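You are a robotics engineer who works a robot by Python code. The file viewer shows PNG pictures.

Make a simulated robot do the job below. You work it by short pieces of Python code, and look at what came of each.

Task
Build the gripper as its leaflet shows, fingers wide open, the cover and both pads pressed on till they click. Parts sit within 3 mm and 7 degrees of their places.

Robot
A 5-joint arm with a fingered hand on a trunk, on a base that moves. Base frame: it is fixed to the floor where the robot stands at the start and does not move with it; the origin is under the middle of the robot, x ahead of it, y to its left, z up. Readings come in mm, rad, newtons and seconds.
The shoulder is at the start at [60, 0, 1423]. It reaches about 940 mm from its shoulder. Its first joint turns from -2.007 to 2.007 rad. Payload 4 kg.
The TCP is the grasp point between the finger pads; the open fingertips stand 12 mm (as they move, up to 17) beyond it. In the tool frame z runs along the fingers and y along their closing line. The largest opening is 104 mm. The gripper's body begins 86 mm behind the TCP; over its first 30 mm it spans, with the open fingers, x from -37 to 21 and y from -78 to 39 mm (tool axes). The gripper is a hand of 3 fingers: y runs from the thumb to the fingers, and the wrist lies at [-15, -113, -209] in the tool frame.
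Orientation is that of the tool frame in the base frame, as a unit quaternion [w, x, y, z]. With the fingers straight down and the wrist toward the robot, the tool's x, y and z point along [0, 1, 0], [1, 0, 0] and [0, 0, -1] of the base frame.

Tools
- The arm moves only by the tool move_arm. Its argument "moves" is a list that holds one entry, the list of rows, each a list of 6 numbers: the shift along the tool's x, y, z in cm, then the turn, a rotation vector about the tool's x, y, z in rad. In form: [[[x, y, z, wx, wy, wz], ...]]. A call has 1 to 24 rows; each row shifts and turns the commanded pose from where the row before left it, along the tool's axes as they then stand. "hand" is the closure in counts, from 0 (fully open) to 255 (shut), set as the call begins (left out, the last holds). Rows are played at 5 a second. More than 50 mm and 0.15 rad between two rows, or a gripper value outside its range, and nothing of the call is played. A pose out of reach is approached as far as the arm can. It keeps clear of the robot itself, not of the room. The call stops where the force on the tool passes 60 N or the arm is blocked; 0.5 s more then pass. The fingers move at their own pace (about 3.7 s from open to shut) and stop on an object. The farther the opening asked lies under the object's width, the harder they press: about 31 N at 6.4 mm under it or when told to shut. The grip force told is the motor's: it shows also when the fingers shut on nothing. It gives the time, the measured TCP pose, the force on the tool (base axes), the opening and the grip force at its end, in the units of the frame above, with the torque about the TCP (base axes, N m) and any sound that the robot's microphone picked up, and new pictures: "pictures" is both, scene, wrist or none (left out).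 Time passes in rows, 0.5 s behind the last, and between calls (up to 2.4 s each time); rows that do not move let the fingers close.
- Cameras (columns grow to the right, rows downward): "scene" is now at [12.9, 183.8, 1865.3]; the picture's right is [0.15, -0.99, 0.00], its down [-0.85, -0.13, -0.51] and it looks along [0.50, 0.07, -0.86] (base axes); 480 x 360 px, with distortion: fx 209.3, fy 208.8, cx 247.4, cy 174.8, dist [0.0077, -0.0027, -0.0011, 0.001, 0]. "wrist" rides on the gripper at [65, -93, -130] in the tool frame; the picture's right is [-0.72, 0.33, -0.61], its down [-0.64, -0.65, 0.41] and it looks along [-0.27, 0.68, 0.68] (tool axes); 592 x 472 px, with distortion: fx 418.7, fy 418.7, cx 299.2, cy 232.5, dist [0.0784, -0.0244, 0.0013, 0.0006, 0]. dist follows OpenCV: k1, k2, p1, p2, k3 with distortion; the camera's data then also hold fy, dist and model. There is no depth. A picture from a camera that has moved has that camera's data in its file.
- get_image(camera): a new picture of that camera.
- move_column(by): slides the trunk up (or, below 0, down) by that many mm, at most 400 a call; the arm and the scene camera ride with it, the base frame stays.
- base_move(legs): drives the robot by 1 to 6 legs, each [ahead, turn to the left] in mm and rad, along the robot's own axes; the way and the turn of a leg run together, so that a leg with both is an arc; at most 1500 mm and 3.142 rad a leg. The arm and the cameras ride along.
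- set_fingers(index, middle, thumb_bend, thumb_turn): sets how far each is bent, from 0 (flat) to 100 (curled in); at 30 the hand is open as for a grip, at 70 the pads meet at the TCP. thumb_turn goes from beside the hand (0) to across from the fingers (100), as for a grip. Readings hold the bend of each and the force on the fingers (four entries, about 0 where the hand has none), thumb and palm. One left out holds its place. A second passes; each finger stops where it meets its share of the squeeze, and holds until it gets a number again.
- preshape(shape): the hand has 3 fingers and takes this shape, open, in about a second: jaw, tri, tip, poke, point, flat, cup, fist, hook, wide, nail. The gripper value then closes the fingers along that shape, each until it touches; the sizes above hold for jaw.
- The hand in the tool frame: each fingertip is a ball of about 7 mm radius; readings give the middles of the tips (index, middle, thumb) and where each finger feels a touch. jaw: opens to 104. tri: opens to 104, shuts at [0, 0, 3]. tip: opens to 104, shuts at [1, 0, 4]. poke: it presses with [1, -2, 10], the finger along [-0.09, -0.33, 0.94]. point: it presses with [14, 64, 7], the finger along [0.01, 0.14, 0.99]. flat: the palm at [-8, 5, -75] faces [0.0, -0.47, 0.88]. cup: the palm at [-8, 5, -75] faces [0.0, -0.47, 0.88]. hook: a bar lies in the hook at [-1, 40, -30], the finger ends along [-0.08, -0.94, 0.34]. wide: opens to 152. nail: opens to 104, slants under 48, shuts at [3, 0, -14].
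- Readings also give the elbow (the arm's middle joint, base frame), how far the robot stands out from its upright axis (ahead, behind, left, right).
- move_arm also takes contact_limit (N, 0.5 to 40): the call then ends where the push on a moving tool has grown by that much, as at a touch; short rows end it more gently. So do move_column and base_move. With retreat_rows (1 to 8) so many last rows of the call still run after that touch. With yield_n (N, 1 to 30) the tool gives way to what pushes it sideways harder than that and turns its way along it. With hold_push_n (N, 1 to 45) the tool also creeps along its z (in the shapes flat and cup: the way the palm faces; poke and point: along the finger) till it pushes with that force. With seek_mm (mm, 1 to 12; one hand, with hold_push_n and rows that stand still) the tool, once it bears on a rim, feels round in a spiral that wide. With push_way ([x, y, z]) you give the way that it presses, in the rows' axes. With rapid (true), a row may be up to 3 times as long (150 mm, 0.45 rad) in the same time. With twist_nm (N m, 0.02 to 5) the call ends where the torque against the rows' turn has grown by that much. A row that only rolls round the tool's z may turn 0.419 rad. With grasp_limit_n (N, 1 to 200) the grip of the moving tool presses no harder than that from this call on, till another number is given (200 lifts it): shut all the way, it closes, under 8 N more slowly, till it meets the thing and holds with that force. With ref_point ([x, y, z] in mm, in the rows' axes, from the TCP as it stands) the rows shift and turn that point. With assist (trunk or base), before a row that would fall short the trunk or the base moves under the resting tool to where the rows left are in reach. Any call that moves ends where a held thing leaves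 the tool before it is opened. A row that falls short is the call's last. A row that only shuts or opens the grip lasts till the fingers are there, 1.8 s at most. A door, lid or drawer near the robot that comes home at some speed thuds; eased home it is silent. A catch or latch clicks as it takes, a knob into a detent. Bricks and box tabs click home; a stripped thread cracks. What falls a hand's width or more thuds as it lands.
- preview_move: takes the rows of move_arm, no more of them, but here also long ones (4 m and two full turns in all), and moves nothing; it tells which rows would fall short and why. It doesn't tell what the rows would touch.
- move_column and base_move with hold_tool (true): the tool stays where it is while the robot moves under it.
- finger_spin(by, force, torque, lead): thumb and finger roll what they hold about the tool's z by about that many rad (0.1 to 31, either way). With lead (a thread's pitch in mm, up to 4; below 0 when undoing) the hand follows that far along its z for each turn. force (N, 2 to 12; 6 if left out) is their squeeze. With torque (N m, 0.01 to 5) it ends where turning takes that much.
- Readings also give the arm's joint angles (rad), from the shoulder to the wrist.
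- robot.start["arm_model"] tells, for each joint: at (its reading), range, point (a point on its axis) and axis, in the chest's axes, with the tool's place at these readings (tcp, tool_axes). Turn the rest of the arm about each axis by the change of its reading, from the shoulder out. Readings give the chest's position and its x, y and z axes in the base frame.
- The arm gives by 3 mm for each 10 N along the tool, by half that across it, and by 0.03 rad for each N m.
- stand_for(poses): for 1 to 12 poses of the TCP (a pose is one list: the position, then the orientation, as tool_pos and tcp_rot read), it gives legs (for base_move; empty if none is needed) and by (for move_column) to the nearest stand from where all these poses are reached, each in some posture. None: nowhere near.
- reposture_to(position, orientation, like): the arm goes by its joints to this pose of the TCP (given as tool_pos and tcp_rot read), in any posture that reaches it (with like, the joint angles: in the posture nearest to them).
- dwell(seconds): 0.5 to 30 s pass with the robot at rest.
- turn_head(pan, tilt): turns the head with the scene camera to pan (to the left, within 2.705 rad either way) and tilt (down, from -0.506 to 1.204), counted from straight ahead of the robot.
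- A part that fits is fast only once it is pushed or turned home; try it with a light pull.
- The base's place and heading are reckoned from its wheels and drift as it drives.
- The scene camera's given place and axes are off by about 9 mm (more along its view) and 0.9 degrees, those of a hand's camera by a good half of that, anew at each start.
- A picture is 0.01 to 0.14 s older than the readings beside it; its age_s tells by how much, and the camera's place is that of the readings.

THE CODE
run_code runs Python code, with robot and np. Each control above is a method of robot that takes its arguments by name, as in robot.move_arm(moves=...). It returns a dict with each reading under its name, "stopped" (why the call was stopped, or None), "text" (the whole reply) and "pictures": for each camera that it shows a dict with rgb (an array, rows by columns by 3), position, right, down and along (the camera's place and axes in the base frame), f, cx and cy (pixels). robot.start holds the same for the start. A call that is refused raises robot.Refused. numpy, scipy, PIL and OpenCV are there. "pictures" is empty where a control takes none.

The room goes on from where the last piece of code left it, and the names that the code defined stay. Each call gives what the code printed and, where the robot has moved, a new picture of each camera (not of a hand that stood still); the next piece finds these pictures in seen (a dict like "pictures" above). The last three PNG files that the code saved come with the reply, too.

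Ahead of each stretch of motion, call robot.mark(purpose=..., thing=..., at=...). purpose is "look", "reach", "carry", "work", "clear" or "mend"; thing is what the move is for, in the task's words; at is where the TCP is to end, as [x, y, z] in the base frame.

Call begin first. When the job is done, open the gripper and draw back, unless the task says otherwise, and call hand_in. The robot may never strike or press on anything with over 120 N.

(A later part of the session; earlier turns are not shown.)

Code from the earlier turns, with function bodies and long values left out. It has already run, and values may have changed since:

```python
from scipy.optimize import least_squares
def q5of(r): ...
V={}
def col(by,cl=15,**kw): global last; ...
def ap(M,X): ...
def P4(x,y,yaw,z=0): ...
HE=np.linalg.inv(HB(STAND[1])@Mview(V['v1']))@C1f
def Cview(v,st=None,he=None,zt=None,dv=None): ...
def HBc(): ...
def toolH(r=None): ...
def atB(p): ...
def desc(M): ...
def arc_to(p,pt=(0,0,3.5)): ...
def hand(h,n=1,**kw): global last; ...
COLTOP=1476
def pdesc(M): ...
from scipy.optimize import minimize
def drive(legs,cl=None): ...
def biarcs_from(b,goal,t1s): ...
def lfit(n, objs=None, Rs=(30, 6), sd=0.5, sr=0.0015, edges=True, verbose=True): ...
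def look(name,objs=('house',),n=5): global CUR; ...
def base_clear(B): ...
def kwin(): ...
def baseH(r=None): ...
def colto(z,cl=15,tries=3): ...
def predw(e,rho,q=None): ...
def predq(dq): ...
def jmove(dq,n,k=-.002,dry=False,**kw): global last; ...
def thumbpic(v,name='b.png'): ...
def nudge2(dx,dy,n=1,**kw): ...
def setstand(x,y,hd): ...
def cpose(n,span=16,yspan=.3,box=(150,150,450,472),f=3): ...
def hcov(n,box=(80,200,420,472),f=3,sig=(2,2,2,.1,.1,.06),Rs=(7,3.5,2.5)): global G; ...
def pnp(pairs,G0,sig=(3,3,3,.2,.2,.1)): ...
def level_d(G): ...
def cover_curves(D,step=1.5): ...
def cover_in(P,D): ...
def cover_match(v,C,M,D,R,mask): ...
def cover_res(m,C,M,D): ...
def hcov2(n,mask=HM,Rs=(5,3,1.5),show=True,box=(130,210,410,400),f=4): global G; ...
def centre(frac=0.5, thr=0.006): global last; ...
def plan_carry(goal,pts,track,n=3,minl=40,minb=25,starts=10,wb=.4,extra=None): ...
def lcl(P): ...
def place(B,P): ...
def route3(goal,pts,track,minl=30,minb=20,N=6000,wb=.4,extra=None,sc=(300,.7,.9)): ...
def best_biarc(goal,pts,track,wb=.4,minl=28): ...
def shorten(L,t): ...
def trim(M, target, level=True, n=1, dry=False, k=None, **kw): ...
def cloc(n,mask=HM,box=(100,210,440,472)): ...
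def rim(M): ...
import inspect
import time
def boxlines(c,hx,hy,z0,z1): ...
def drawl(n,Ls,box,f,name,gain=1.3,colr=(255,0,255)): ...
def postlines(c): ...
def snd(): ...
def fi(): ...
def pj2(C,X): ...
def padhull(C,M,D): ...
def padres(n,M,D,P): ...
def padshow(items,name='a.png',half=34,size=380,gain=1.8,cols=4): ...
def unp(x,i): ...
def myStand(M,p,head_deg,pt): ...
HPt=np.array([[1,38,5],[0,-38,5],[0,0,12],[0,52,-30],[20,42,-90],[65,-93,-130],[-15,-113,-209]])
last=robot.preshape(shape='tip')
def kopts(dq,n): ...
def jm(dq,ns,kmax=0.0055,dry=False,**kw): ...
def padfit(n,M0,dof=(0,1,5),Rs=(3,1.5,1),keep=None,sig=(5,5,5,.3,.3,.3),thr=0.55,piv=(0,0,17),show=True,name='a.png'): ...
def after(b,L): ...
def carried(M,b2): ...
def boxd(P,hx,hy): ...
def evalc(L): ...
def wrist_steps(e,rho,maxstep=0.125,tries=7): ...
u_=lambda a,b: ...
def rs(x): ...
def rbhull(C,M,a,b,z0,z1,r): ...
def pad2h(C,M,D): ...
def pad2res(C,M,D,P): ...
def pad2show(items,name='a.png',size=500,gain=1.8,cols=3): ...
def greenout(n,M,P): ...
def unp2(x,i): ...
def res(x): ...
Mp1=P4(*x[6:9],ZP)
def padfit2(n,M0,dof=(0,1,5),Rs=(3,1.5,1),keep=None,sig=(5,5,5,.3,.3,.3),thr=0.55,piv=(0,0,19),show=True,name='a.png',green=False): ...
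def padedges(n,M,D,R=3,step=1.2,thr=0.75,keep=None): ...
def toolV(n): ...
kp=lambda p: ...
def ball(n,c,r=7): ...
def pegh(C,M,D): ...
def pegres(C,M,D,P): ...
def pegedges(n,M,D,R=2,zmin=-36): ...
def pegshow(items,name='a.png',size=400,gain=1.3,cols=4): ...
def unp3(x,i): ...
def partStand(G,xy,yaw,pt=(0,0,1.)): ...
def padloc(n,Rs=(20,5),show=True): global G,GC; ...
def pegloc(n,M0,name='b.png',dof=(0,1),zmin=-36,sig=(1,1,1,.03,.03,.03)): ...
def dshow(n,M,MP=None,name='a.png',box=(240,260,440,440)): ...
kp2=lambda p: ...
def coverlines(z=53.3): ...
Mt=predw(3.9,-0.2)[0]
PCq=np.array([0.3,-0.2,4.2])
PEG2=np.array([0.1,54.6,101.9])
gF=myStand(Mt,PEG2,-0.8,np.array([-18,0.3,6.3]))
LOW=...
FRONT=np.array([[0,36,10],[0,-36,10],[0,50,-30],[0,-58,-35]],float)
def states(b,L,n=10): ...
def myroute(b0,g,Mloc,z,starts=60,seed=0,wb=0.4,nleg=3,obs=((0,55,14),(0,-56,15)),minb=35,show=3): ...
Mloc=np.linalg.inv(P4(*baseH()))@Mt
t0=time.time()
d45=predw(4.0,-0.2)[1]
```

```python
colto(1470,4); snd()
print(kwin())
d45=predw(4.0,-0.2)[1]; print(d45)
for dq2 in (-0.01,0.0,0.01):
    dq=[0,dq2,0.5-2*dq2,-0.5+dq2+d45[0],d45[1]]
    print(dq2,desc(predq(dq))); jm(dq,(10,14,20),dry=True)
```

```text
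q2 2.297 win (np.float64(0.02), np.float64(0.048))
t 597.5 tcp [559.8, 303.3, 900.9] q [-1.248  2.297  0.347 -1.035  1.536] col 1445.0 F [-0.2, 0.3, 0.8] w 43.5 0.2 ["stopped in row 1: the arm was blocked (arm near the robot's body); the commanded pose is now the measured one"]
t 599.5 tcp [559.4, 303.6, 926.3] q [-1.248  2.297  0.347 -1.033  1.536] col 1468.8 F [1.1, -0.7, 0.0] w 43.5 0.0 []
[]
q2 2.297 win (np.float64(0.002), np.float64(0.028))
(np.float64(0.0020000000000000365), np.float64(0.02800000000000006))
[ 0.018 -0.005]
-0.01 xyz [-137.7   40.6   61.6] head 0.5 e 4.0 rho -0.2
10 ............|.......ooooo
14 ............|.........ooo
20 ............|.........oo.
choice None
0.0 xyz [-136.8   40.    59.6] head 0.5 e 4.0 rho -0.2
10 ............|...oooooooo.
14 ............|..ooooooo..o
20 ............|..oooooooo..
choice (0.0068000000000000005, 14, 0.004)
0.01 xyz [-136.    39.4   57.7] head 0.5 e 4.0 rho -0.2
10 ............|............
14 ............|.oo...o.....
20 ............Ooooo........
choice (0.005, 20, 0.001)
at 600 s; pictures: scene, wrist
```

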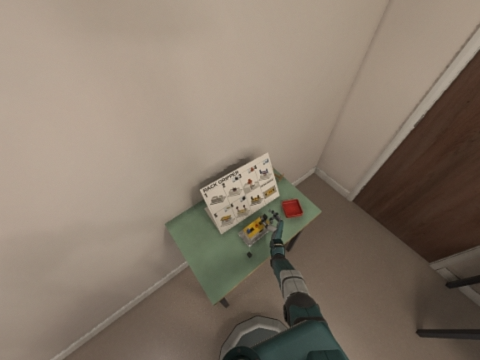

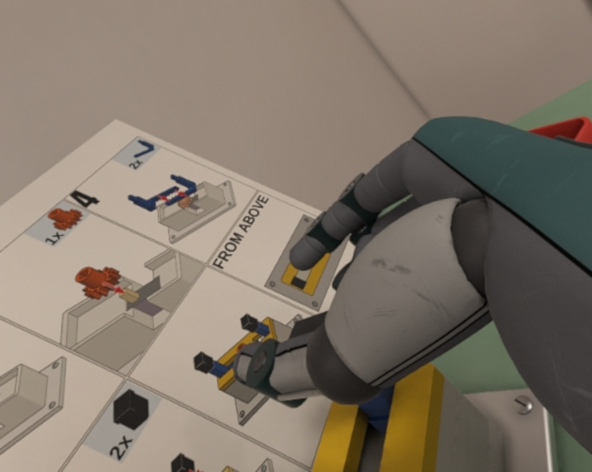

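```python
robot.mark(purpose="reach", thing="pad", at=list(map(float,atB([-85,112,17]))))
dq=[0,0,0.48,-0.48+d45[0],d45[1]]
s,ks=kopts(dq,14); print(s)
jmove(dq,14,k=0.006); snd()
```

```text
............|..ooooooooo.
t 600.1 tcp [559.4, 303.6, 926.1] q [-1.248  2.297  0.347 -1.035  1.536] col 1468.7 F [0.0, -0.9, 0.4] w 43.5 0.0 ["stopped in row 1: the arm was blocked (arm near the robot's body); the commanded pose is now the measured one"]
xyz [ -3.9 -58.7 125.2] head 0.5 e 3.0 rho 0.3
[]
at 600 s; pictures: scene, wrist
```

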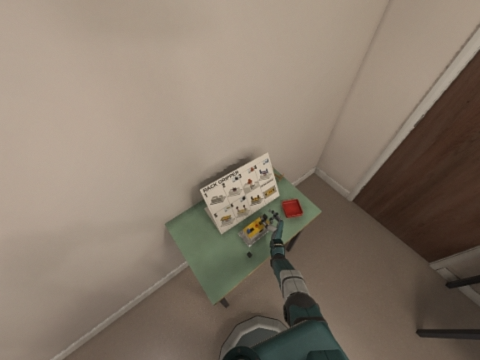

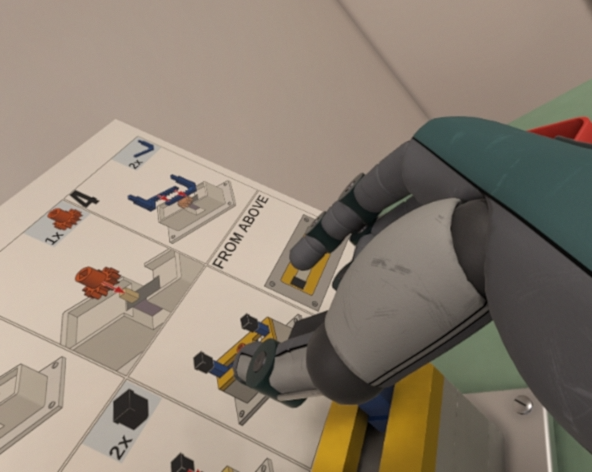

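```python
dq=[0.005,0.016,-0.032,0.016,0]
if jm(dq,(1,)):
    print(kwin())
    d45=predw(4.0,-0.2)[1]
    dq=[0,0,0.48,-0.48+d45[0],d45[1]]
    jm(dq,(10,14),dry=True)
```

```text
1 ooooooooooooOoooooooooooo
choice (0.0002, 1, 0.0)
t 600.6 tcp [559.5, 302.8, 927.2] q [-1.244  2.3    0.339 -1.03   1.536] col 1468.7 F [-0.2, -0.4, -0.4] w 43.5 0.1 []
xyz [ -4.8 -61.3 125.6] head 0.2 e 3.0 rho 0.3
q2 2.3 win (np.float64(-0.004), np.float64(0.008))
(np.float64(-0.003999999999999969), np.float64(0.008000000000000042))
10 ............|ooooooo.....
14 ............|ooooooo.....
choice (0.004, 10, 0.002)
at 601 s; pictures: scene, wrist
```

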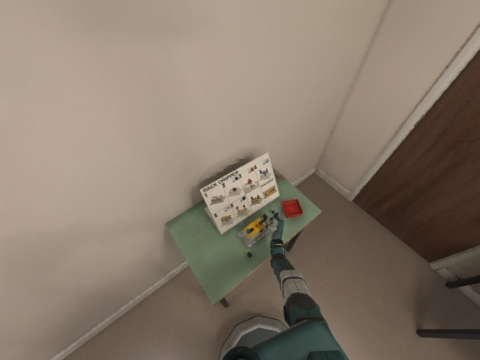

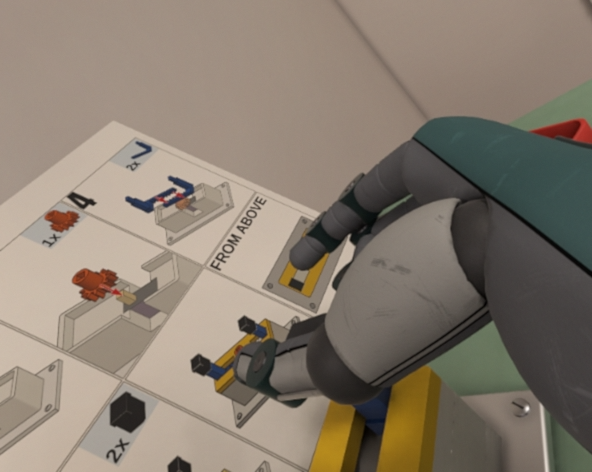

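```python
jmove(dq,10,k=0.004); snd()
```

```text
t 601.6 tcp [542.6, 303.7, 914.0] q [-1.244  2.306  0.391 -1.084  1.536] col 1468.7 F [-0.3, -0.4, 0.7] w 43.5 0.0 ["stopped in row 3: the arm was blocked (arm near the robot's body); the commanded pose is now the measured one"]
xyz [-19.8 -50.2 111.8] head 0.2 e 3.2 rho 0.1
[]
at 602 s; pictures: scene, wrist
```

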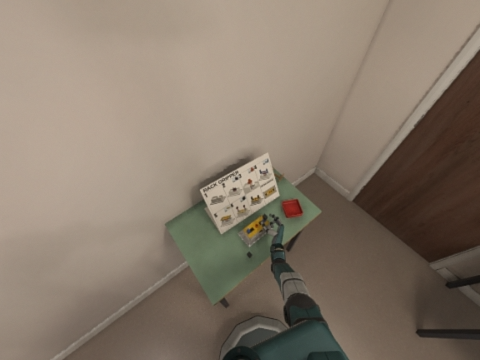

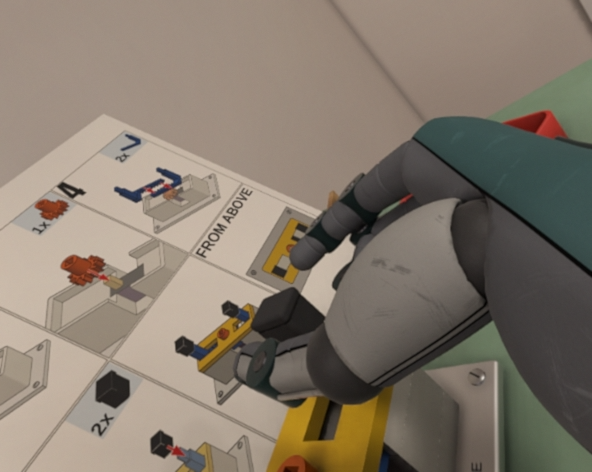

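```python
print(kwin())
def eldq(q3t,e=4.0,rho=-0.2,dq2=0.):
    q=q5of(last); d45=predw(e,rho)[1]; d3=q3t-q[2]
    return [0,dq2,d3,-d3-dq2+d45[0],d45[1]]
for dq2 in (0,0.008):
    dq=eldq(0.81,dq2=dq2); print(desc(predq(dq))); jm(dq,(6,9,14,20),dry=True)
```

```text
q2 2.306 win (np.float64(0.004), np.float64(0.022))
(np.float64(0.004000000000000038), np.float64(0.022000000000000054))
xyz [-131.7   33.6   58.6] head 0.3 e 4.0 rho -0.2
6 ............|............
9 ............|......oooooo
14 ............|..oooooooo..
20 ............|..oooooooooo
choice (0.0068000000000000005, 14, 0.004)
xyz [-135.6   36.5   56.4] head 0.3 e 4.0 rho -0.2
6 ............|............
9 ............|.......o....
14 ............|..o.o.......
20 ............|.oo.........
choice (0.0075, 20, 0.002)
at 602 s; pictures: scene, wrist
```

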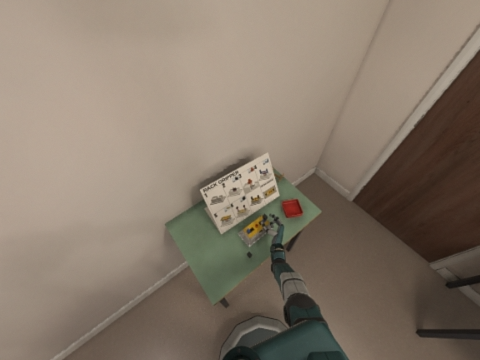

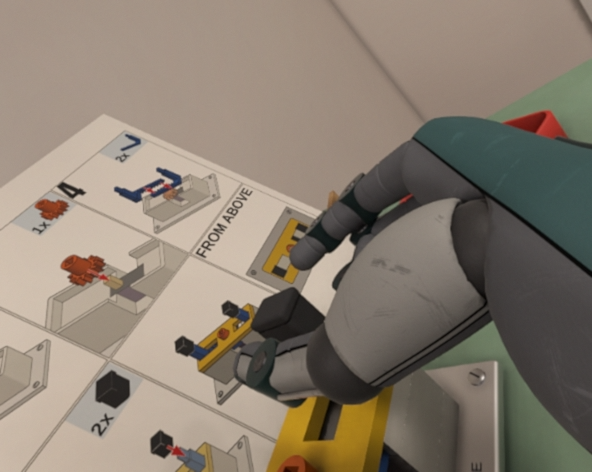

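```python
dq=eldq(0.81); jmove(dq,20,k=0.006); snd()
```

```text
t 602.7 tcp [531.3, 304.1, 906.8] q [-1.244  2.313  0.412 -1.115  1.536] col 1468.7 F [-0.3, 0.4, -0.2] w 43.5 0.0 ["stopped in row 4: the arm was blocked (arm near the robot's body); the commanded pose is now the measured one"]
xyz [-28.1 -43.9 105.9] head 0.2 e 3.0 rho 0.2
[]
at 603 s; pictures: scene, wrist
```

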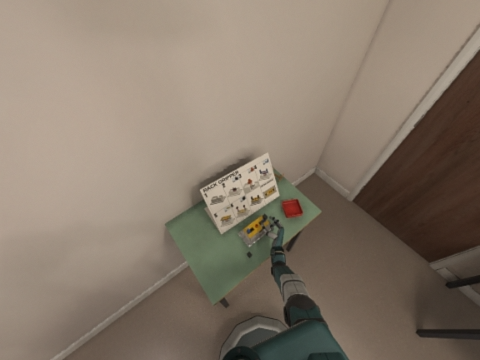

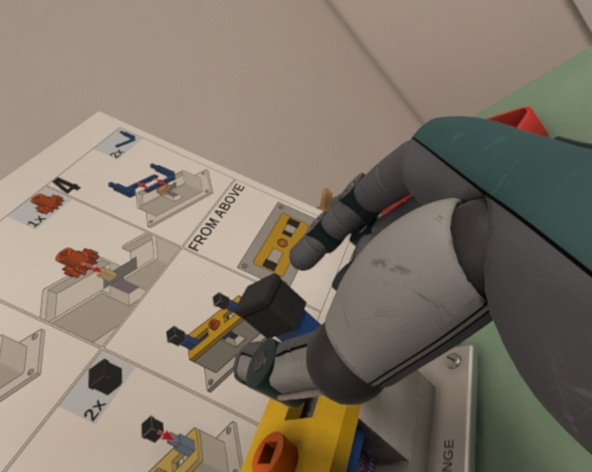

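```python
print(kwin())
for dq1 in (0,0.003):
  for dq2 in (0,0.004):
    dq=eldq(0.81,dq2=dq2); dq[0]=dq1; print(dq1,dq2); jm(dq,(8,10,14),dry=True)
Mt2=toolH(); Mloc2=np.linalg.inv(P4(*baseH()))@Mt2
for hd in (4,-4):
    g=myStand(Mt2,Mp1[:2,3],hd,PCq); print('hd',hd)
    myroute(baseH(),g,Mloc2,105,starts=14)
```

```text
q2 2.313 win (np.float64(0.004), np.float64(0.018))
(np.float64(0.004000000000000038), np.float64(0.01800000000000005))
0 0
8 ............|......ooo...
10 ............|....ooooo...
14 ............|..oooooo....
choice (0.0068000000000000005, 14, 0.004)
0 0.004
8 ............|............
10 ............|............
14 ............|..oo........
choice (0.007300000000000001, 14, 0.003)
0.003 0
8 ............|......ooo...
10 ............|....ooooo...
14 ............|..oooooo....
choice (0.0068000000000000005, 14, 0.004)
0.003 0.004
8 ............|............
10 ............|......oo....
14 ............|..ooo.......
choice (0.0068000000000000005, 14, 0.004)
hd 4
1040 path 685 [[358.393, 0.207], [25.364, 0.399], [-501.83, -0.54]] leaf 67 peg 15 base 101 [[-28, -44], [-35, -162], [-30, -279], [17, -170], [41, -53], [-33, 21], [-85, 112]]
1623 path 1369 [[-345.774, 0.065], [23.271, -0.909], [263.686, 0.91]] leaf 67 peg 18 base 35 [[-28, -44], [36, 138], [94, 322], [-131, 114], [-425, 25], [-245, 29], [-85, 112]]
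hd -4
981 path 622 [[317.33, 0.194], [33.146, 0.357], [-545.49, -0.625]] leaf 66 peg 15 base 99 [[-28, -44], [-32, -145], [-27, -246], [17, -154], [44, -56], [-34, 18], [-85, 112]]
1056 path 795 [[232.429, -0.063], [-70.067, 0.507], [-349.418, -0.518]] leaf 90 peg 15 base 97 [[-28, -44], [-79, -170], [-134, -294], [-30, -124], [28, 67], [-32, 82], [-85, 112]]
1080 path 691 [[388.953, 0.275], [-293.919, 0.103], [-286.894, -0.451]] leaf 104 peg 15 base 102 [[-28, -44], [-24, -158], [-5, -271], [10, -92], [15, 87], [-36, 94], [-85, 112]]
at 603 s; pictures: scene, wrist
```

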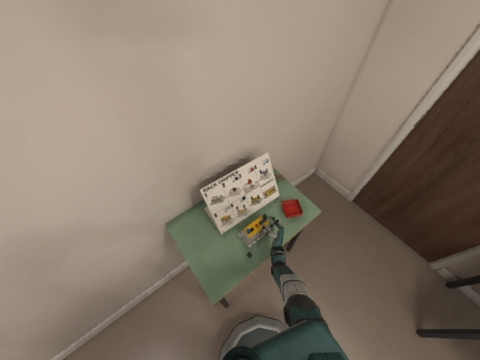

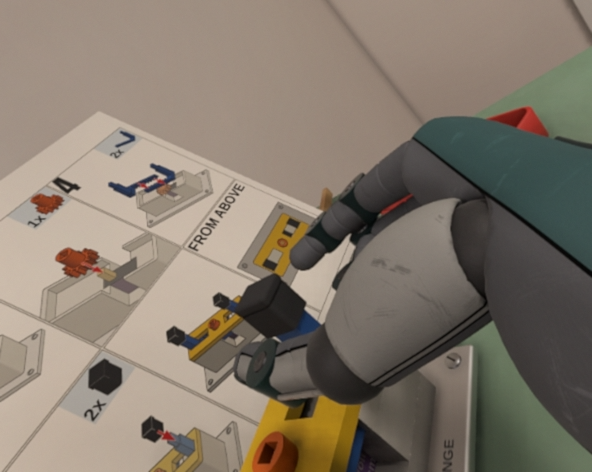

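```python
centre(); print(kwin())
dq=eldq(0.81)
best=None
for n in (8,10,12,16):
    s,ks=kopts(dq,n); print(n,s)
    if ks and (best is None or len(ks)>best[0]): best=(len(ks),n,float(np.median(ks)))
print(best)
if best and best[0]>=4: jmove(dq,best[1],k=best[2]); snd()
```

```text
q2 2.313 win (np.float64(0.004), np.float64(0.018))
t 603.3 tcp [531.1, 304.2, 906.3] q [-1.244  2.318  0.405 -1.11   1.536] col 1468.7 F [-0.8, -0.2, 1.1] w 43.5 0.1 []
q2 2.318 win (np.float64(-0.002), np.float64(0.002))
(np.float64(-0.001999999999999967), np.float64(0.0020000000000000365))
8 ............Oo...........
10 ............Oo...........
12 ............O............
16 ............|............
(2, 8, 0.0005)
at 603 s; pictures: scene, wrist
```

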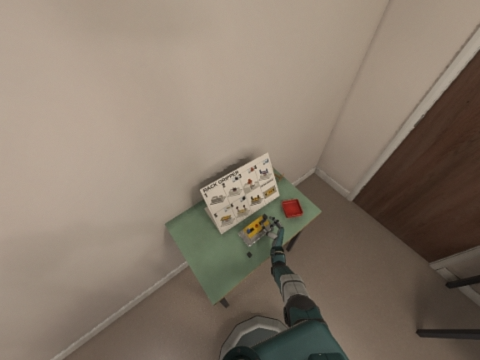

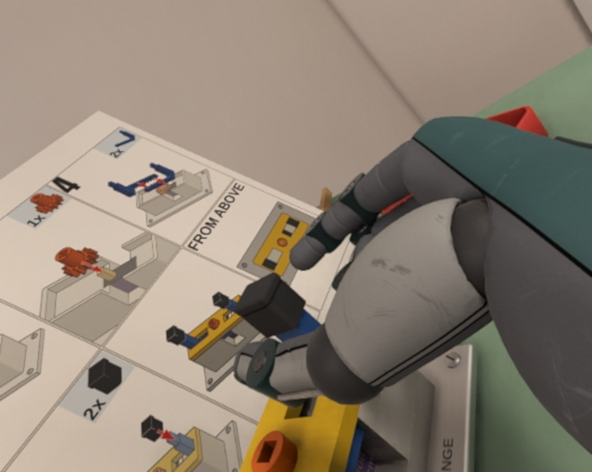

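```python
LOW0=LOW.copy()
LOW=np.vstack([LOW0,[[0,29,4,4],[0,-30,4,4],[0,48,-30,8],[0,-50,-35,12],[-10,10,-30,8]]])
def states(b,L,n=16):
    S=[]
    for s,t in L:
        for u in np.linspace(0,1,n+1)[1:]: S.append(after(b,[[s*u,t*u]]))
        b=S[-1]
    return np.array(S)
Mt2=toolH(); Mloc2=np.linalg.inv(P4(*baseH()))@Mt2
R_={}
for hd in (4,-3,-8):
    g=myStand(Mt2,Mp1[:2,3],hd,PCq); print('hd',hd)
    R_[hd]=myroute(baseH(),g,Mloc2,105,starts=24,show=2)
```

```text
hd 4
1113 path 724 [[20.186, -0.319], [414.552, 0.828], [-536.043, -0.444]] leaf 97 peg 15 base 90 [[-29, -43], [-74, -98], [-125, -148], [-181, -193], [-139, -205], [-74, -194], [-13, -167], [-18, -106], [-53, -26], [-77, 59]]
1363 path 1015 [[-160.1, -0.826], [409.091, 0.612], [-297.833, 0.28]] leaf 175 peg 30 base 35 [[-29, -43], [-129, -116], [-244, -160], [-367, -174], [-382, -207], [-362, -248], [-335, -284], [-270, -226], [-190, -101], [-121, 30]]
hd -3
1087 path 700 [[15.724, -0.313], [380.902, 0.775], [-568.441, -0.518]] leaf 104 peg 15 base 90 [[-29, -43], [-73, -96], [-122, -144], [-176, -188], [-137, -198], [-74, -186], [-17, -161], [-22, -102], [-57, -23], [-79, 61]]
1184 path 676 [[129.136, -0.064], [413.66, 0.667], [-724.587, -0.659]] leaf 51 peg 15 base 92 [[-29, -43], [-50, -92], [-72, -140], [-95, -187], [-63, -209], [-16, -215], [32, -212], [10, -155], [-44, -59], [-76, 46]]
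hd -8
1062 path 690 [[12.134, -0.322], [340.846, 0.734], [-573.747, -0.556]] leaf 112 peg 15 base 90 [[-29, -43], [-74, -96], [-124, -145], [-179, -188], [-140, -194], [-79, -179], [-22, -150], [-28, -93], [-61, -17], [-80, 63]]
2092 path 1797 [[-122.34, -1.395], [316.148, 0.362], [-298.181, 0.889]] leaf 190 peg 39 base 35 [[-29, -43], [-231, -189], [-475, -236], [-716, -175], [-785, -169], [-814, -196], [-840, -225], [-687, -227], [-428, -149], [-199, -3]]
at 603 s; pictures: none, as the robot has not moved
```

```python
def routeinfo(b0,L,Mloc,obs=((0,55,10),(0,-56,15))):
    S=states(b0,L); lo=ap(Mloc,LOW[:,:3])[:,:2]; out=[]
    for b in S[1::2]:
        X=P4(*b); P=ap(X,np.c_[lo,np.zeros(len(lo))])[:,:2]
        out.append((*np.round((X@Mloc)[:2,3]).astype(int).tolist(),int(min((np.linalg.norm(P-o[:2],axis=1)-LOW[:,3]-o[2]).min() for o in np.array(obs,float)))))
    print(np.round(L,3).tolist(),'base',base_clear(S).min().round()); print(out)
g=myStand(Mt2,Mp1[:2,3],-5,PCq); b0=baseH()
def solve3(b0,g,l1,t2,s2=350):
    s=least_squares(lambda x:(after(b0,[l1,[x[0],t2],[x[1],x[2]]])-g)*[1,1,500],[s2,-500,-0.4],x_scale=[100,100,.1]); return [list(l1),[s.x[0],t2],list(s.x[1:])]
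for l1,t2 in (([0,-0.35],0.75),([0,-0.42],0.75),([0,-0.42],0.8),([0,-0.5],0.85)):
    routeinfo(b0,solve3(b0,g,l1,t2),Mloc2)
```

```text
[[0.0, -0.35], [388.624, 0.75], [-577.725, -0.491]] base 90.0
[(-47, -66, 27), (-67, -87, 41), (-87, -107, 63), (-108, -127, 88), (-130, -145, 115), (-153, -163, 142), (-176, -179, 170), (-201, -195, 198), (-178, -200, 183), (-154, -203, 168), (-131, -203, 152), (-108, -202, 137), (-84, -198, 121), (-62, -193, 105), (-40, -185, 89), (-18, -175, 74), (-34, -141, 49), (-48, -107, 37), (-60, -71, 45), (-69, -35, 42), (-77, 1, 56), (-82, 38, 66), (-85, 75, 67), (-85, 112, 74)]
[[0.0, -0.42], [349.003, 0.75], [-533.918, -0.421]] base 90.0
[(-51, -70, 29), (-75, -95, 49), (-99, -119, 78), (-126, -141, 109), (-153, -163, 142), (-181, -182, 176), (-210, -200, 209), (-241, -217, 243), (-215, -220, 224), (-189, -220, 205), (-164, -219, 185), (-138, -214, 165), (-113, -208, 145), (-89, -199, 124), (-66, -187, 103), (-44, -174, 82), (-56, -140, 61), (-65, -104, 51), (-73, -69, 57), (-80, -33, 53), (-84, 3, 64), (-86, 39, 70), (-87, 76, 70), (-85, 112, 74)]
[[0.0, -0.42], [319.628, 0.8], [-506.681, -0.471]] base 90.0
[(-51, -70, 29), (-75, -95, 49), (-99, -119, 78), (-126, -141, 109), (-153, -163, 142), (-181, -182, 176), (-210, -200, 209), (-241, -217, 243), (-209, -215, 217), (-178, -210, 190), (-148, -201, 162), (-118, -190, 135), (-90, -176, 106), (-63, -159, 78), (-38, -140, 49), (-16, -118, 20), (-30, -91, 17), (-43, -64, 27), (-54, -36, 26), (-64, -7, 40), (-72, 22, 56), (-78, 52, 65), (-83, 82, 65), (-85, 112, 74)]
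[[0.0, -0.5], [273.413, 0.85], [-457.681, -0.441]] base 90.0
[(-55, -75, 31), (-84, -104, 59), (-114, -132, 95), (-146, -158, 134), (-180, -181, 174), (-215, -203, 214), (-251, -222, 254), (-288, -239, 292), (-249, -234, 259), (-211, -224, 223), (-173, -210, 187), (-138, -193, 150), (-104, -171, 113), (-73, -147, 76), (-45, -119, 39), (-20, -88, 7), (-33, -65, 21), (-45, -41, 16), (-55, -16, 28), (-64, 9, 47), (-71, 34, 56), (-77, 60, 62), (-82, 86, 65), (-85, 112, 74)]
at 603 s; pictures: none, as the robot has not moved
```

```python
L=solve3(b0,g,[0,-0.42],0.75); L[2]=[L[2][0]*0.86,L[2][1]*0.86]
g1=after(b0,L)
drive(L); snd()
look('v159',('house',)); lfit('v159',Rs=(40,8)); print(baseH(),g1)
```

```text
q2 2.318 win (np.float64(-0.002), np.float64(0.002))
t 609.5 tcp [434.5, 389.5, 906.0] q [-1.244  2.323  0.394 -1.105  1.536] col 1469.4 F [-0.6, 0.3, -0.5] w 43.5 0.1 []
  base want [-586.387  498.048   -1.919] odom [-578.204  499.652   -1.908] xyz [-73.6  78.1 105.5] head -1.0 e 3.1 rho 0.2
[]
v159 leaf 140 0.04 [('house', 42, 0.61)] dv [ 0.1  0.  -0. ] xyz [-82.3  78.  105.6] head -1.4 e 3.1 rho 0.2 shift [-8.7 -0.1 -7.1]
[-583.942  503.119   -1.915] [-586.387  498.048   -1.919]
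at 610 s; pictures: scene, wrist
```

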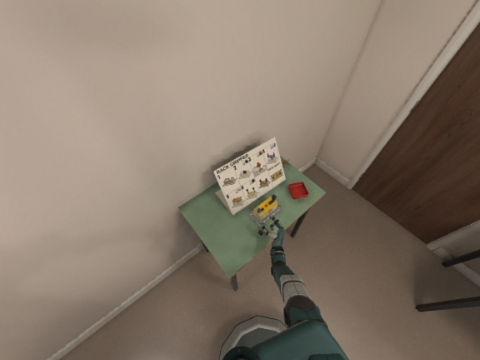

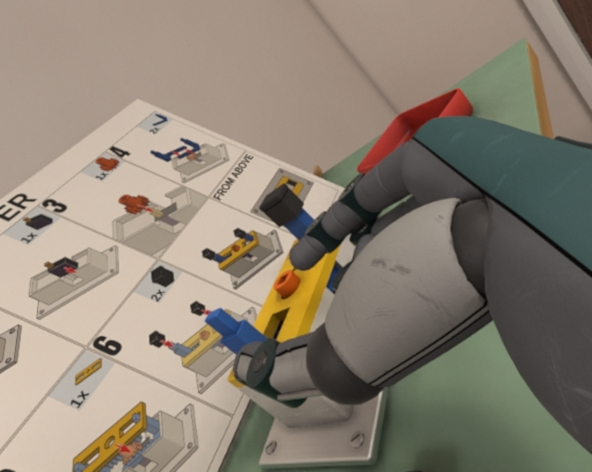

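```python
L=arc_to(Mp1[:2,3],PCq); drive([list(L[0])])
look('v160',('house',)); lfit('v160',Rs=(15,4)); p=ap(toolH(),PCq[None])[0]; print(p,Mp1[:2,3])
MPG2=P4(0.1,54.6,0,101.9)
for n in ('v159','v160'): pegloc(n,MPG2,name=n[-1]+'.png')
```

```text
arc [-71.829  -0.067] final head -5.203039256193261
q2 2.323 win (np.float64(-0.004), np.float64(0.01))
t 610.7 tcp [415.3, 418.1, 906.2] q [-1.243  2.323  0.394 -1.105  1.536] col 1468.5 F [-0.2, 0.2, 0.4] w 43.5 0.1 []
  base want [-557.491  569.886   -1.981] odom [-558.931  566.379   -1.978] xyz [-85.2 110.8 104.2] head -5.1 e 3.1 rho 0.1
v160 leaf 108 0.04 [('house', 54, 0.79)] dv [ 0.8  0.  -0. ] xyz [-85.  111.8 105. ] head -5.1 e 3.1 rho 0.1 shift [ 0.2  0.9 -1.1]
[-80.749 111.594 104.23 ] [-81.061 112.085]
peg 120 offset H [-0.02 -0.12  0.23]
peg 127 offset H [-0.09 -0.1   0.07]
at 611 s; pictures: scene, wrist, 9.png, 0.png
```

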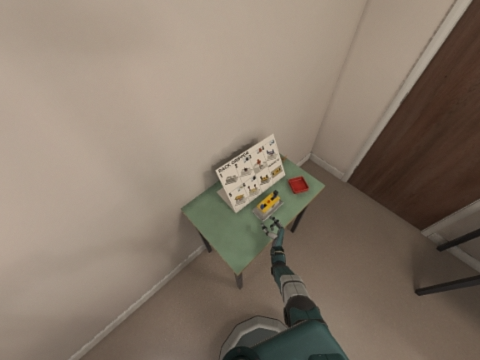

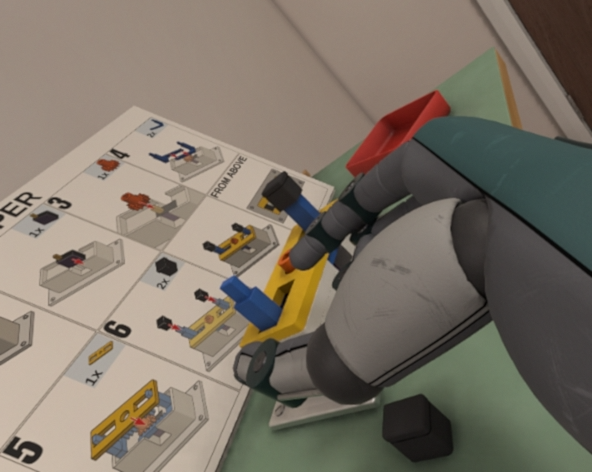

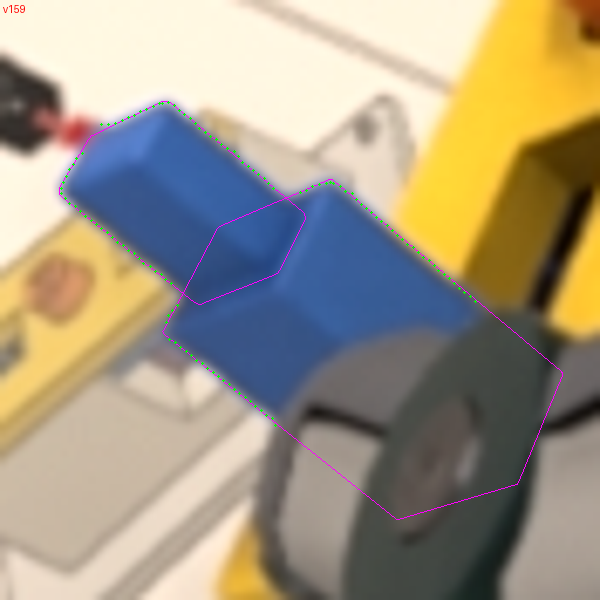

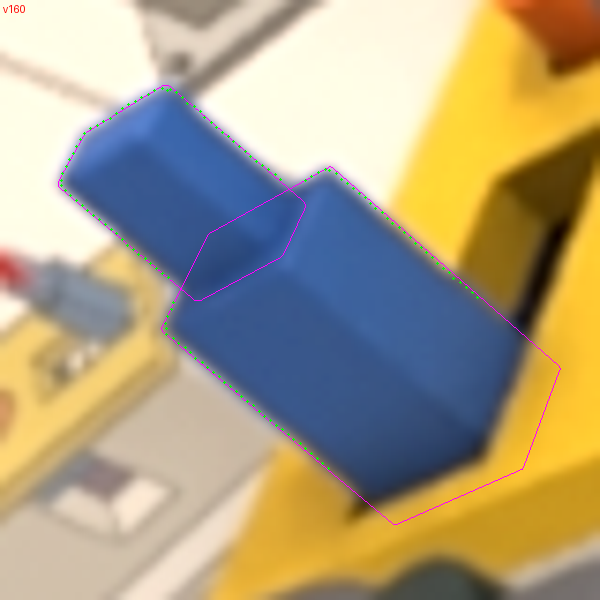

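```python
padfit2('v160',Mp1,show=False)
PEG2=np.array([0.05,54.5,102.0])
colto(last['chest position'][2]-(104.6-17.6),2.8); fi()
look('v161',('house',)); lfit('v161',Rs=(10,4))
print(ap(toolH(),PCq[None]))
Ma=padfit2('v161',Mp1,dof=(0,1,2,5),keep=lambda p:p[1]<338)
```

```text
v160 219 0.18 +- [0.05 0.04 0.37] xyz [-81.5 112.6  -2.7] tilt(x,y) [0. 0.] yaw 4.9
q2 2.323 win (np.float64(-0.004), np.float64(0.01))
t 616.5 tcp [415.9, 419.6, 822.1] q [-1.243  2.318  0.401 -1.108  1.536] col 1383.1 F [0.2, 1.1, -0.2] w 43.5 0.2 ["stopped: the arm was blocked (arm near the robot's body); the commanded pose is now the measured one"]
q2 2.318 win (np.float64(-0.004), np.float64(0.014))
t 617.3 tcp [415.8, 419.6, 822.0] q [-1.243  2.318  0.4   -1.108  1.536] col 1383.1 F [0.3, 0.0, -0.3] w 43.5 0.2 ["stopped: the arm was blocked (arm near the robot's body); the commanded pose is now the measured one"]
q2 2.318 win (np.float64(0.002), np.float64(0.02))
t 617.7 tcp [416.0, 419.7, 821.8] q [-1.243  2.323  0.393 -1.103  1.536] col 1383.1 F [-0.4, 0.4, 0.2] w 43.5 0.1 []
t 618.4 tcp [416.3, 419.8, 819.8] q [-1.244  2.335  0.365 -1.089  1.536] col 1383.9 F [-0.3, -0.1, 0.0] w 43.5 0.1 []
['ft_force: [-0.3, -0.1, 0.0]', 'wrist_torque: [0.06, 0.02, -0.01]', 'bend: [53.0, 93.0, 53.0, 100.0]', 'finger forces: [0.1, 0.0, 0.0, 0.0, 0.0, 0.1]', 'fingertips: [[0.3, 28.7, 3.3], [-8.5, -4.2, -46.4], [0.0, -30.0, 3.2]]']
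v161 leaf 90 0.05 [('house', 67, 0.43)] dv [-1.3 -0.   0.1] xyz [-84.  112.3  19.3] head -5.1 e 3.2 rho 0.2 shift [-2.2 -0.3  0. ]
[[-79.818 112.131  20.673]]
v161 120 0.08 +- [0.34 0.32 0.18 0.71] xyz [-81.9 112.5  -2.6] tilt(x,y) [0. 0.] yaw 5.1
at 618 s; pictures: scene, wrist, a.png
```

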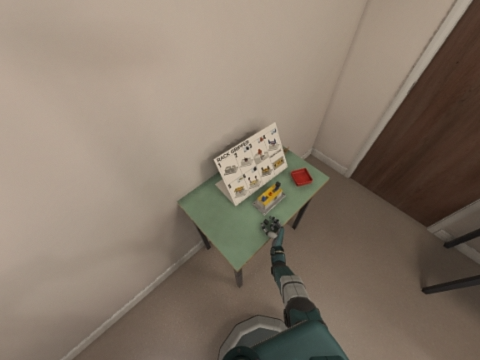

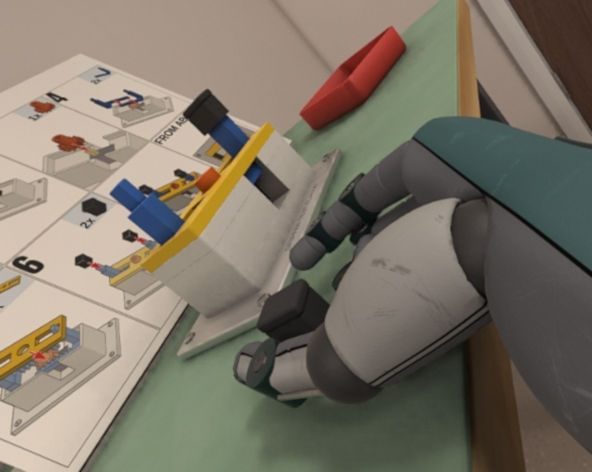

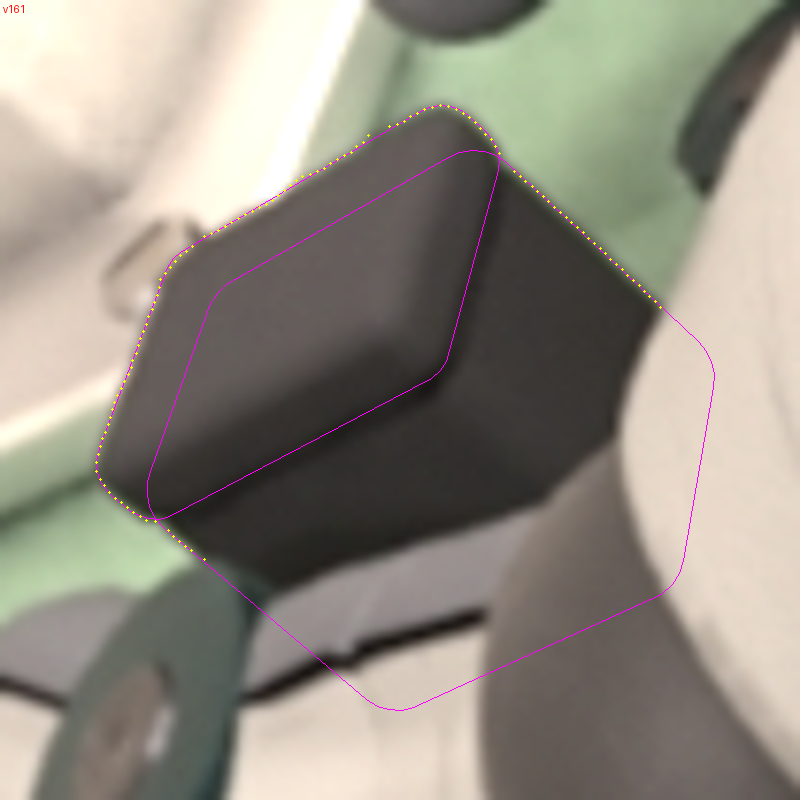

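```python
centre(); col(-3,2.8); fi()
look('v162',('house',)); lfit('v162',Rs=(8,3))
zt=(Cview(V['v162'])@np.linalg.inv(HE))[2,3]; print(zt)
if zt<17.8:
    hand(255,1,grasp_limit_n=12); fi()
    look('v163',('house',)); lfit('v163',Rs=(6,3))
    Md=padfit2('v163',P4(-81.3,112.3,np.radians(-2),-2.5),dof=(0,1,2,3,4,5),keep=kp,sig=(3,3,.4,.05,.05,.1),Rs=(4,2,1))
    print(np.round(ap(HE@np.linalg.inv(Cview(V['v163']))@Md,np.array([[0,0,19.5],[0,0,1]])),2).tolist())
```

```text
q2 2.335 win (np.float64(-0.012), np.float64(0.006))
t 619.1 tcp [416.4, 419.6, 817.8] q [-1.244  2.327  0.382 -1.098  1.534] col 1378.4 F [-0.2, -0.1, 1.5] w 43.5 0.0 ['touch: [-, [-19.2, 31.9, -30.2], -]']
['ft_force: [-0.2, -0.1, 1.5]', 'wrist_torque: [-0.09, 0.0, -0.05]', 'bend: [53.0, 93.0, 53.0, 100.0]', 'finger forces: [0.0, 2.2, 0.1, 0.1, 0.0, 0.1]', 'fingertips: [[0.3, 28.7, 3.3], [-8.5, -4.2, -46.4], [0.0, -30.0, 3.2]]', 'touch: [-, [-19.2, 31.9, -30.2], -]']
v162 leaf 51 0.06 [('house', 52, 0.32)] dv [ 1.3  0.  -0.1] xyz [-83.8 112.3  16.6] head -5.1 e 3.1 rho 0.3 shift [ 1.7 -0.6 -0. ]
16.6116438771125
t 621.2 tcp [416.5, 419.7, 817.5] q [-1.244  2.327  0.382 -1.096  1.532] col 1378.5 F [0.5, -0.9, 1.5] w 14.2 12.0 ['mean force: [-0.25, 0.04, 2.19]', 'touch: [[0.6, 6.8, 2.9], [-14.5, 28.2, -31.5], [0.3, -10.7, 2.4]]']
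   [[2.2, 11.0, 4.5], [-9.2, -2.8, -53.2], [-0.1, -15.5, 3.0]] [10.5, 2.0, 0.0, 0.1, 10.6, 0.0]
['ft_force: [0.5, -0.9, 1.5]', 'wrist_torque: [-0.04, 0.03, 0.03]', 'bend: [67.0, 96.0, 63.0, 100.0]', 'finger forces: [10.5, 2.0, 0.0, 0.1, 10.6, 0.0]', 'fingertips: [[2.2, 11.0, 4.5], [-9.2, -2.8, -53.2], [-0.1, -15.5, 3.0]]', 'touch: [[0.6, 6.8, 2.9], [-14.5, 28.2, -31.5], [0.3, -10.7, 2.4]]']
v163 leaf 53 0.06 [('house', 55, 0.26)] dv [ 1.6  0.  -0.1] xyz [-83.9 112.4  16.3] head -5.1 e 3.2 rho 0.3 shift [-0.   0.2  0.5]
v163 101 0.07 +- [0.51 0.53 0.27 0.58 0.52 0.93] xyz [-81.7 111.   -2.4] tilt(x,y) [-0.1  2.9] yaw 0.6
[[0.86, 0.17, 2.07], [-17.58, 1.0, 3.21]]
at 621 s; pictures: scene, wrist, a.png
```

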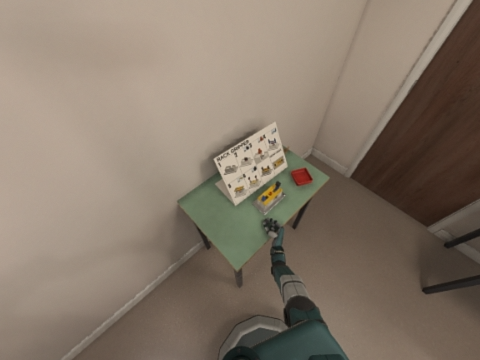

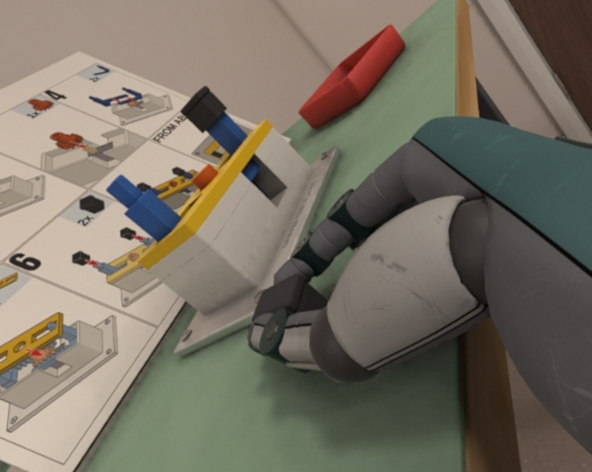

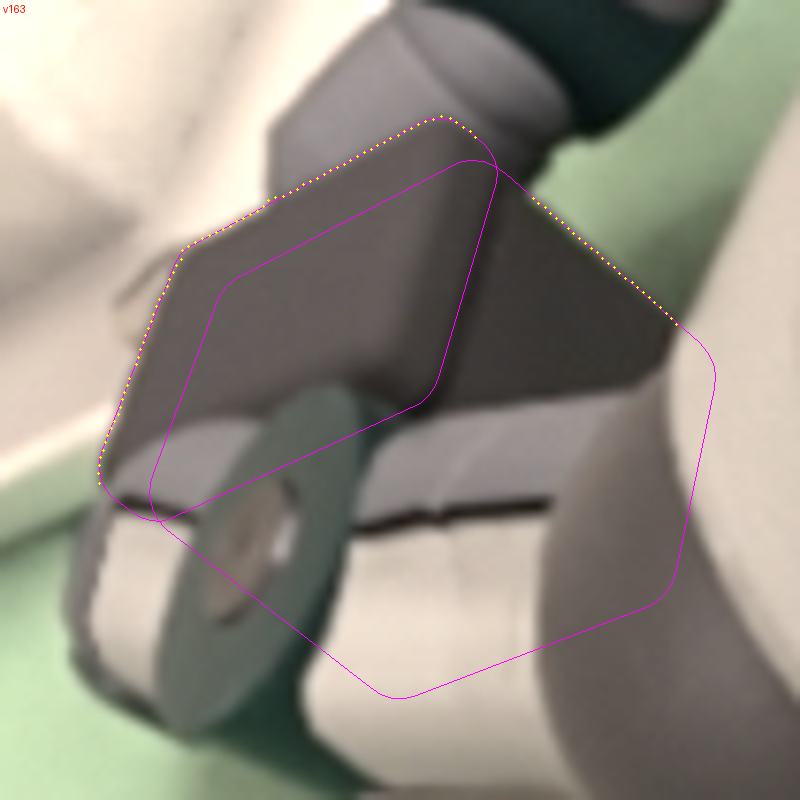

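```python
GC=np.linalg.inv(Cview(V['v163']))@Md; G=HE@GC
robot.mark(purpose="carry", thing="pad", at=list(map(float,atB([-3,55,104]))))
colto(COLTOP,7)
print(pdesc(toolH()@G), kwin())
q=q5of(last); d3=2.64-q[1]-q[2]
dq=[0,0,d3,-d3,0]; print(d3,pdesc(predq(dq)@G))
jm(dq,(1,2),kmax=0.008)
print(pdesc(toolH()@G))
```

```text
q2 2.327 win (np.float64(-0.01), np.float64(0.018))
t 622.3 tcp [416.0, 420.2, 817.3] q [-1.244  2.321  0.394 -1.105  1.534] col 1378.6 F [0.1, -0.4, 0.6] w 13.4 8.1 ['touch: [[1.2, 7.2, 3.2], [-10.7, 25.0, -31.6], [0.8, -11.0, 3.5]]', 'stopped: the arm was blocked (hand on something outside, left, 0.80 m up); the commanded pose is now the measured one']
q2 2.321 win (np.float64(0.002), np.float64(0.014))
xyz [-81.8 111.4  -2.9] tilt(x,y) [-0.2  2.9] yaw 0.6 (np.float64(0.0020000000000000365), np.float64(0.014000000000000047))
-0.07500000000000007 xyz [-65.1  96.3  11.5] tilt(x,y) [-0.2  2.9] yaw 0.6
1 ............|............
2 ............|.....ooooooo
choice (0.0074, 2, 0.007)
t 623.1 tcp [437.2, 415.1, 832.4] q [-1.244  2.313  0.337 -1.038  1.536] col 1378.6 F [0.4, -0.1, 0.7] w 14.4 6.0 ['touch: [[1.4, 7.4, 2.8], -, [1.0, -10.9, 3.0]]']
xyz [-67.9  98.   29.5] head -5.1 e 3.1 rho 0.2
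xyz [-65.7  96.7  10.8] tilt(x,y) [-0.2  2.7] yaw 0.6
at 623 s; pictures: scene, wrist
```

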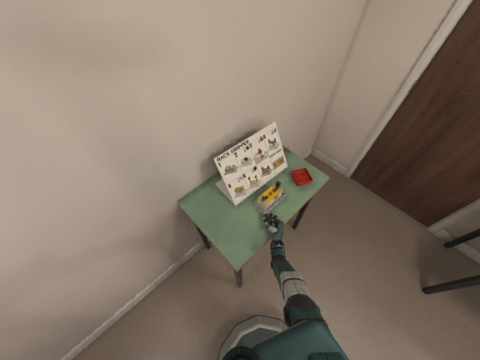

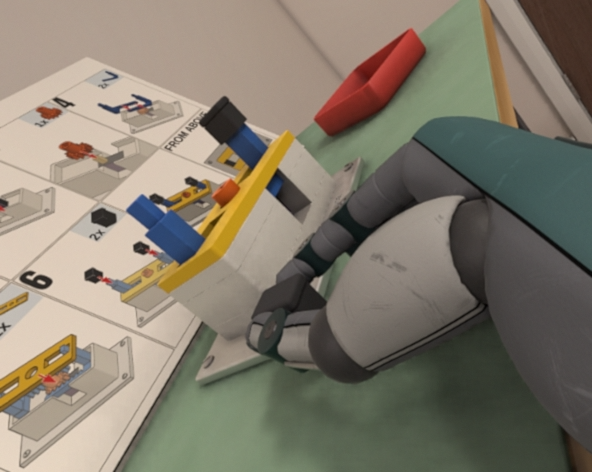

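```python
hand(255,1,grasp_limit_n=12)
colto(COLTOP,7); fi()
M=padloc('v164',Rs=(12,4))
```

```text
t 623.4 tcp [436.8, 414.9, 832.2] q [-1.244  2.313  0.337 -1.038  1.536] col 1378.5 F [0.2, 0.6, -0.2] w 14.5 5.8 ['mean force: [0.0, 0.06, -0.49]', 'touch: [[0.6, 8.0, 2.9], -, [0.8, -10.8, 2.8]]']
   [[0.6, 11.3, 3.6], [-8.5, -2.1, -57.5], [1.4, -16.2, 2.5]] [5.0, 0.0, 0.1, 0.1, 5.0, 0.1]
q2 2.313 win (np.float64(-0.01), np.float64(0.014))
t 630.5 tcp [438.0, 414.7, 928.3] q [-1.244  2.318  0.325 -1.031  1.536] col 1476.2 F [-0.4, 0.1, 0.5] w 14.5 5.2 ['touch: [[0.8, 7.7, 3.1], -, [1.4, -10.6, 2.9]]']
['ft_force: [-0.4, 0.1, 0.5]', 'wrist_torque: [0.01, 0.04, -0.01]', 'bend: [65.0, 100.0, 63.0, 100.0]', 'finger forces: [5.1, 0.0, 0.0, 0.1, 5.0, 0.0]', 'fingertips: [[0.6, 11.3, 3.6], [-8.5, -2.1, -57.5], [1.4, -16.2, 2.5]]', 'touch: [[0.8, 7.7, 3.1], -, [1.4, -10.6, 2.9]]']
v164 leaf 105 0.04 [('house', 20, 0.88)] dv [-0. -0.  0.] xyz [-67.   97.5 127.5] head -5.1 e 3.1 rho 0.2 shift [ 0.1 -0.9 -0.9]
v164 93 0.09 +- [0.38 0.39 0.21 0.63 0.5  1.01] xyz [-65.2  97.1 108.6] tilt(x,y) [ 0.1 -0.3] yaw 0.9
bottom [-65.17  97.07 109.76] in hand [[0.69, 0.34, 1.84], [-17.78, 0.2, 2.81]]
at 630 s; pictures: scene, wrist, a.png
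```

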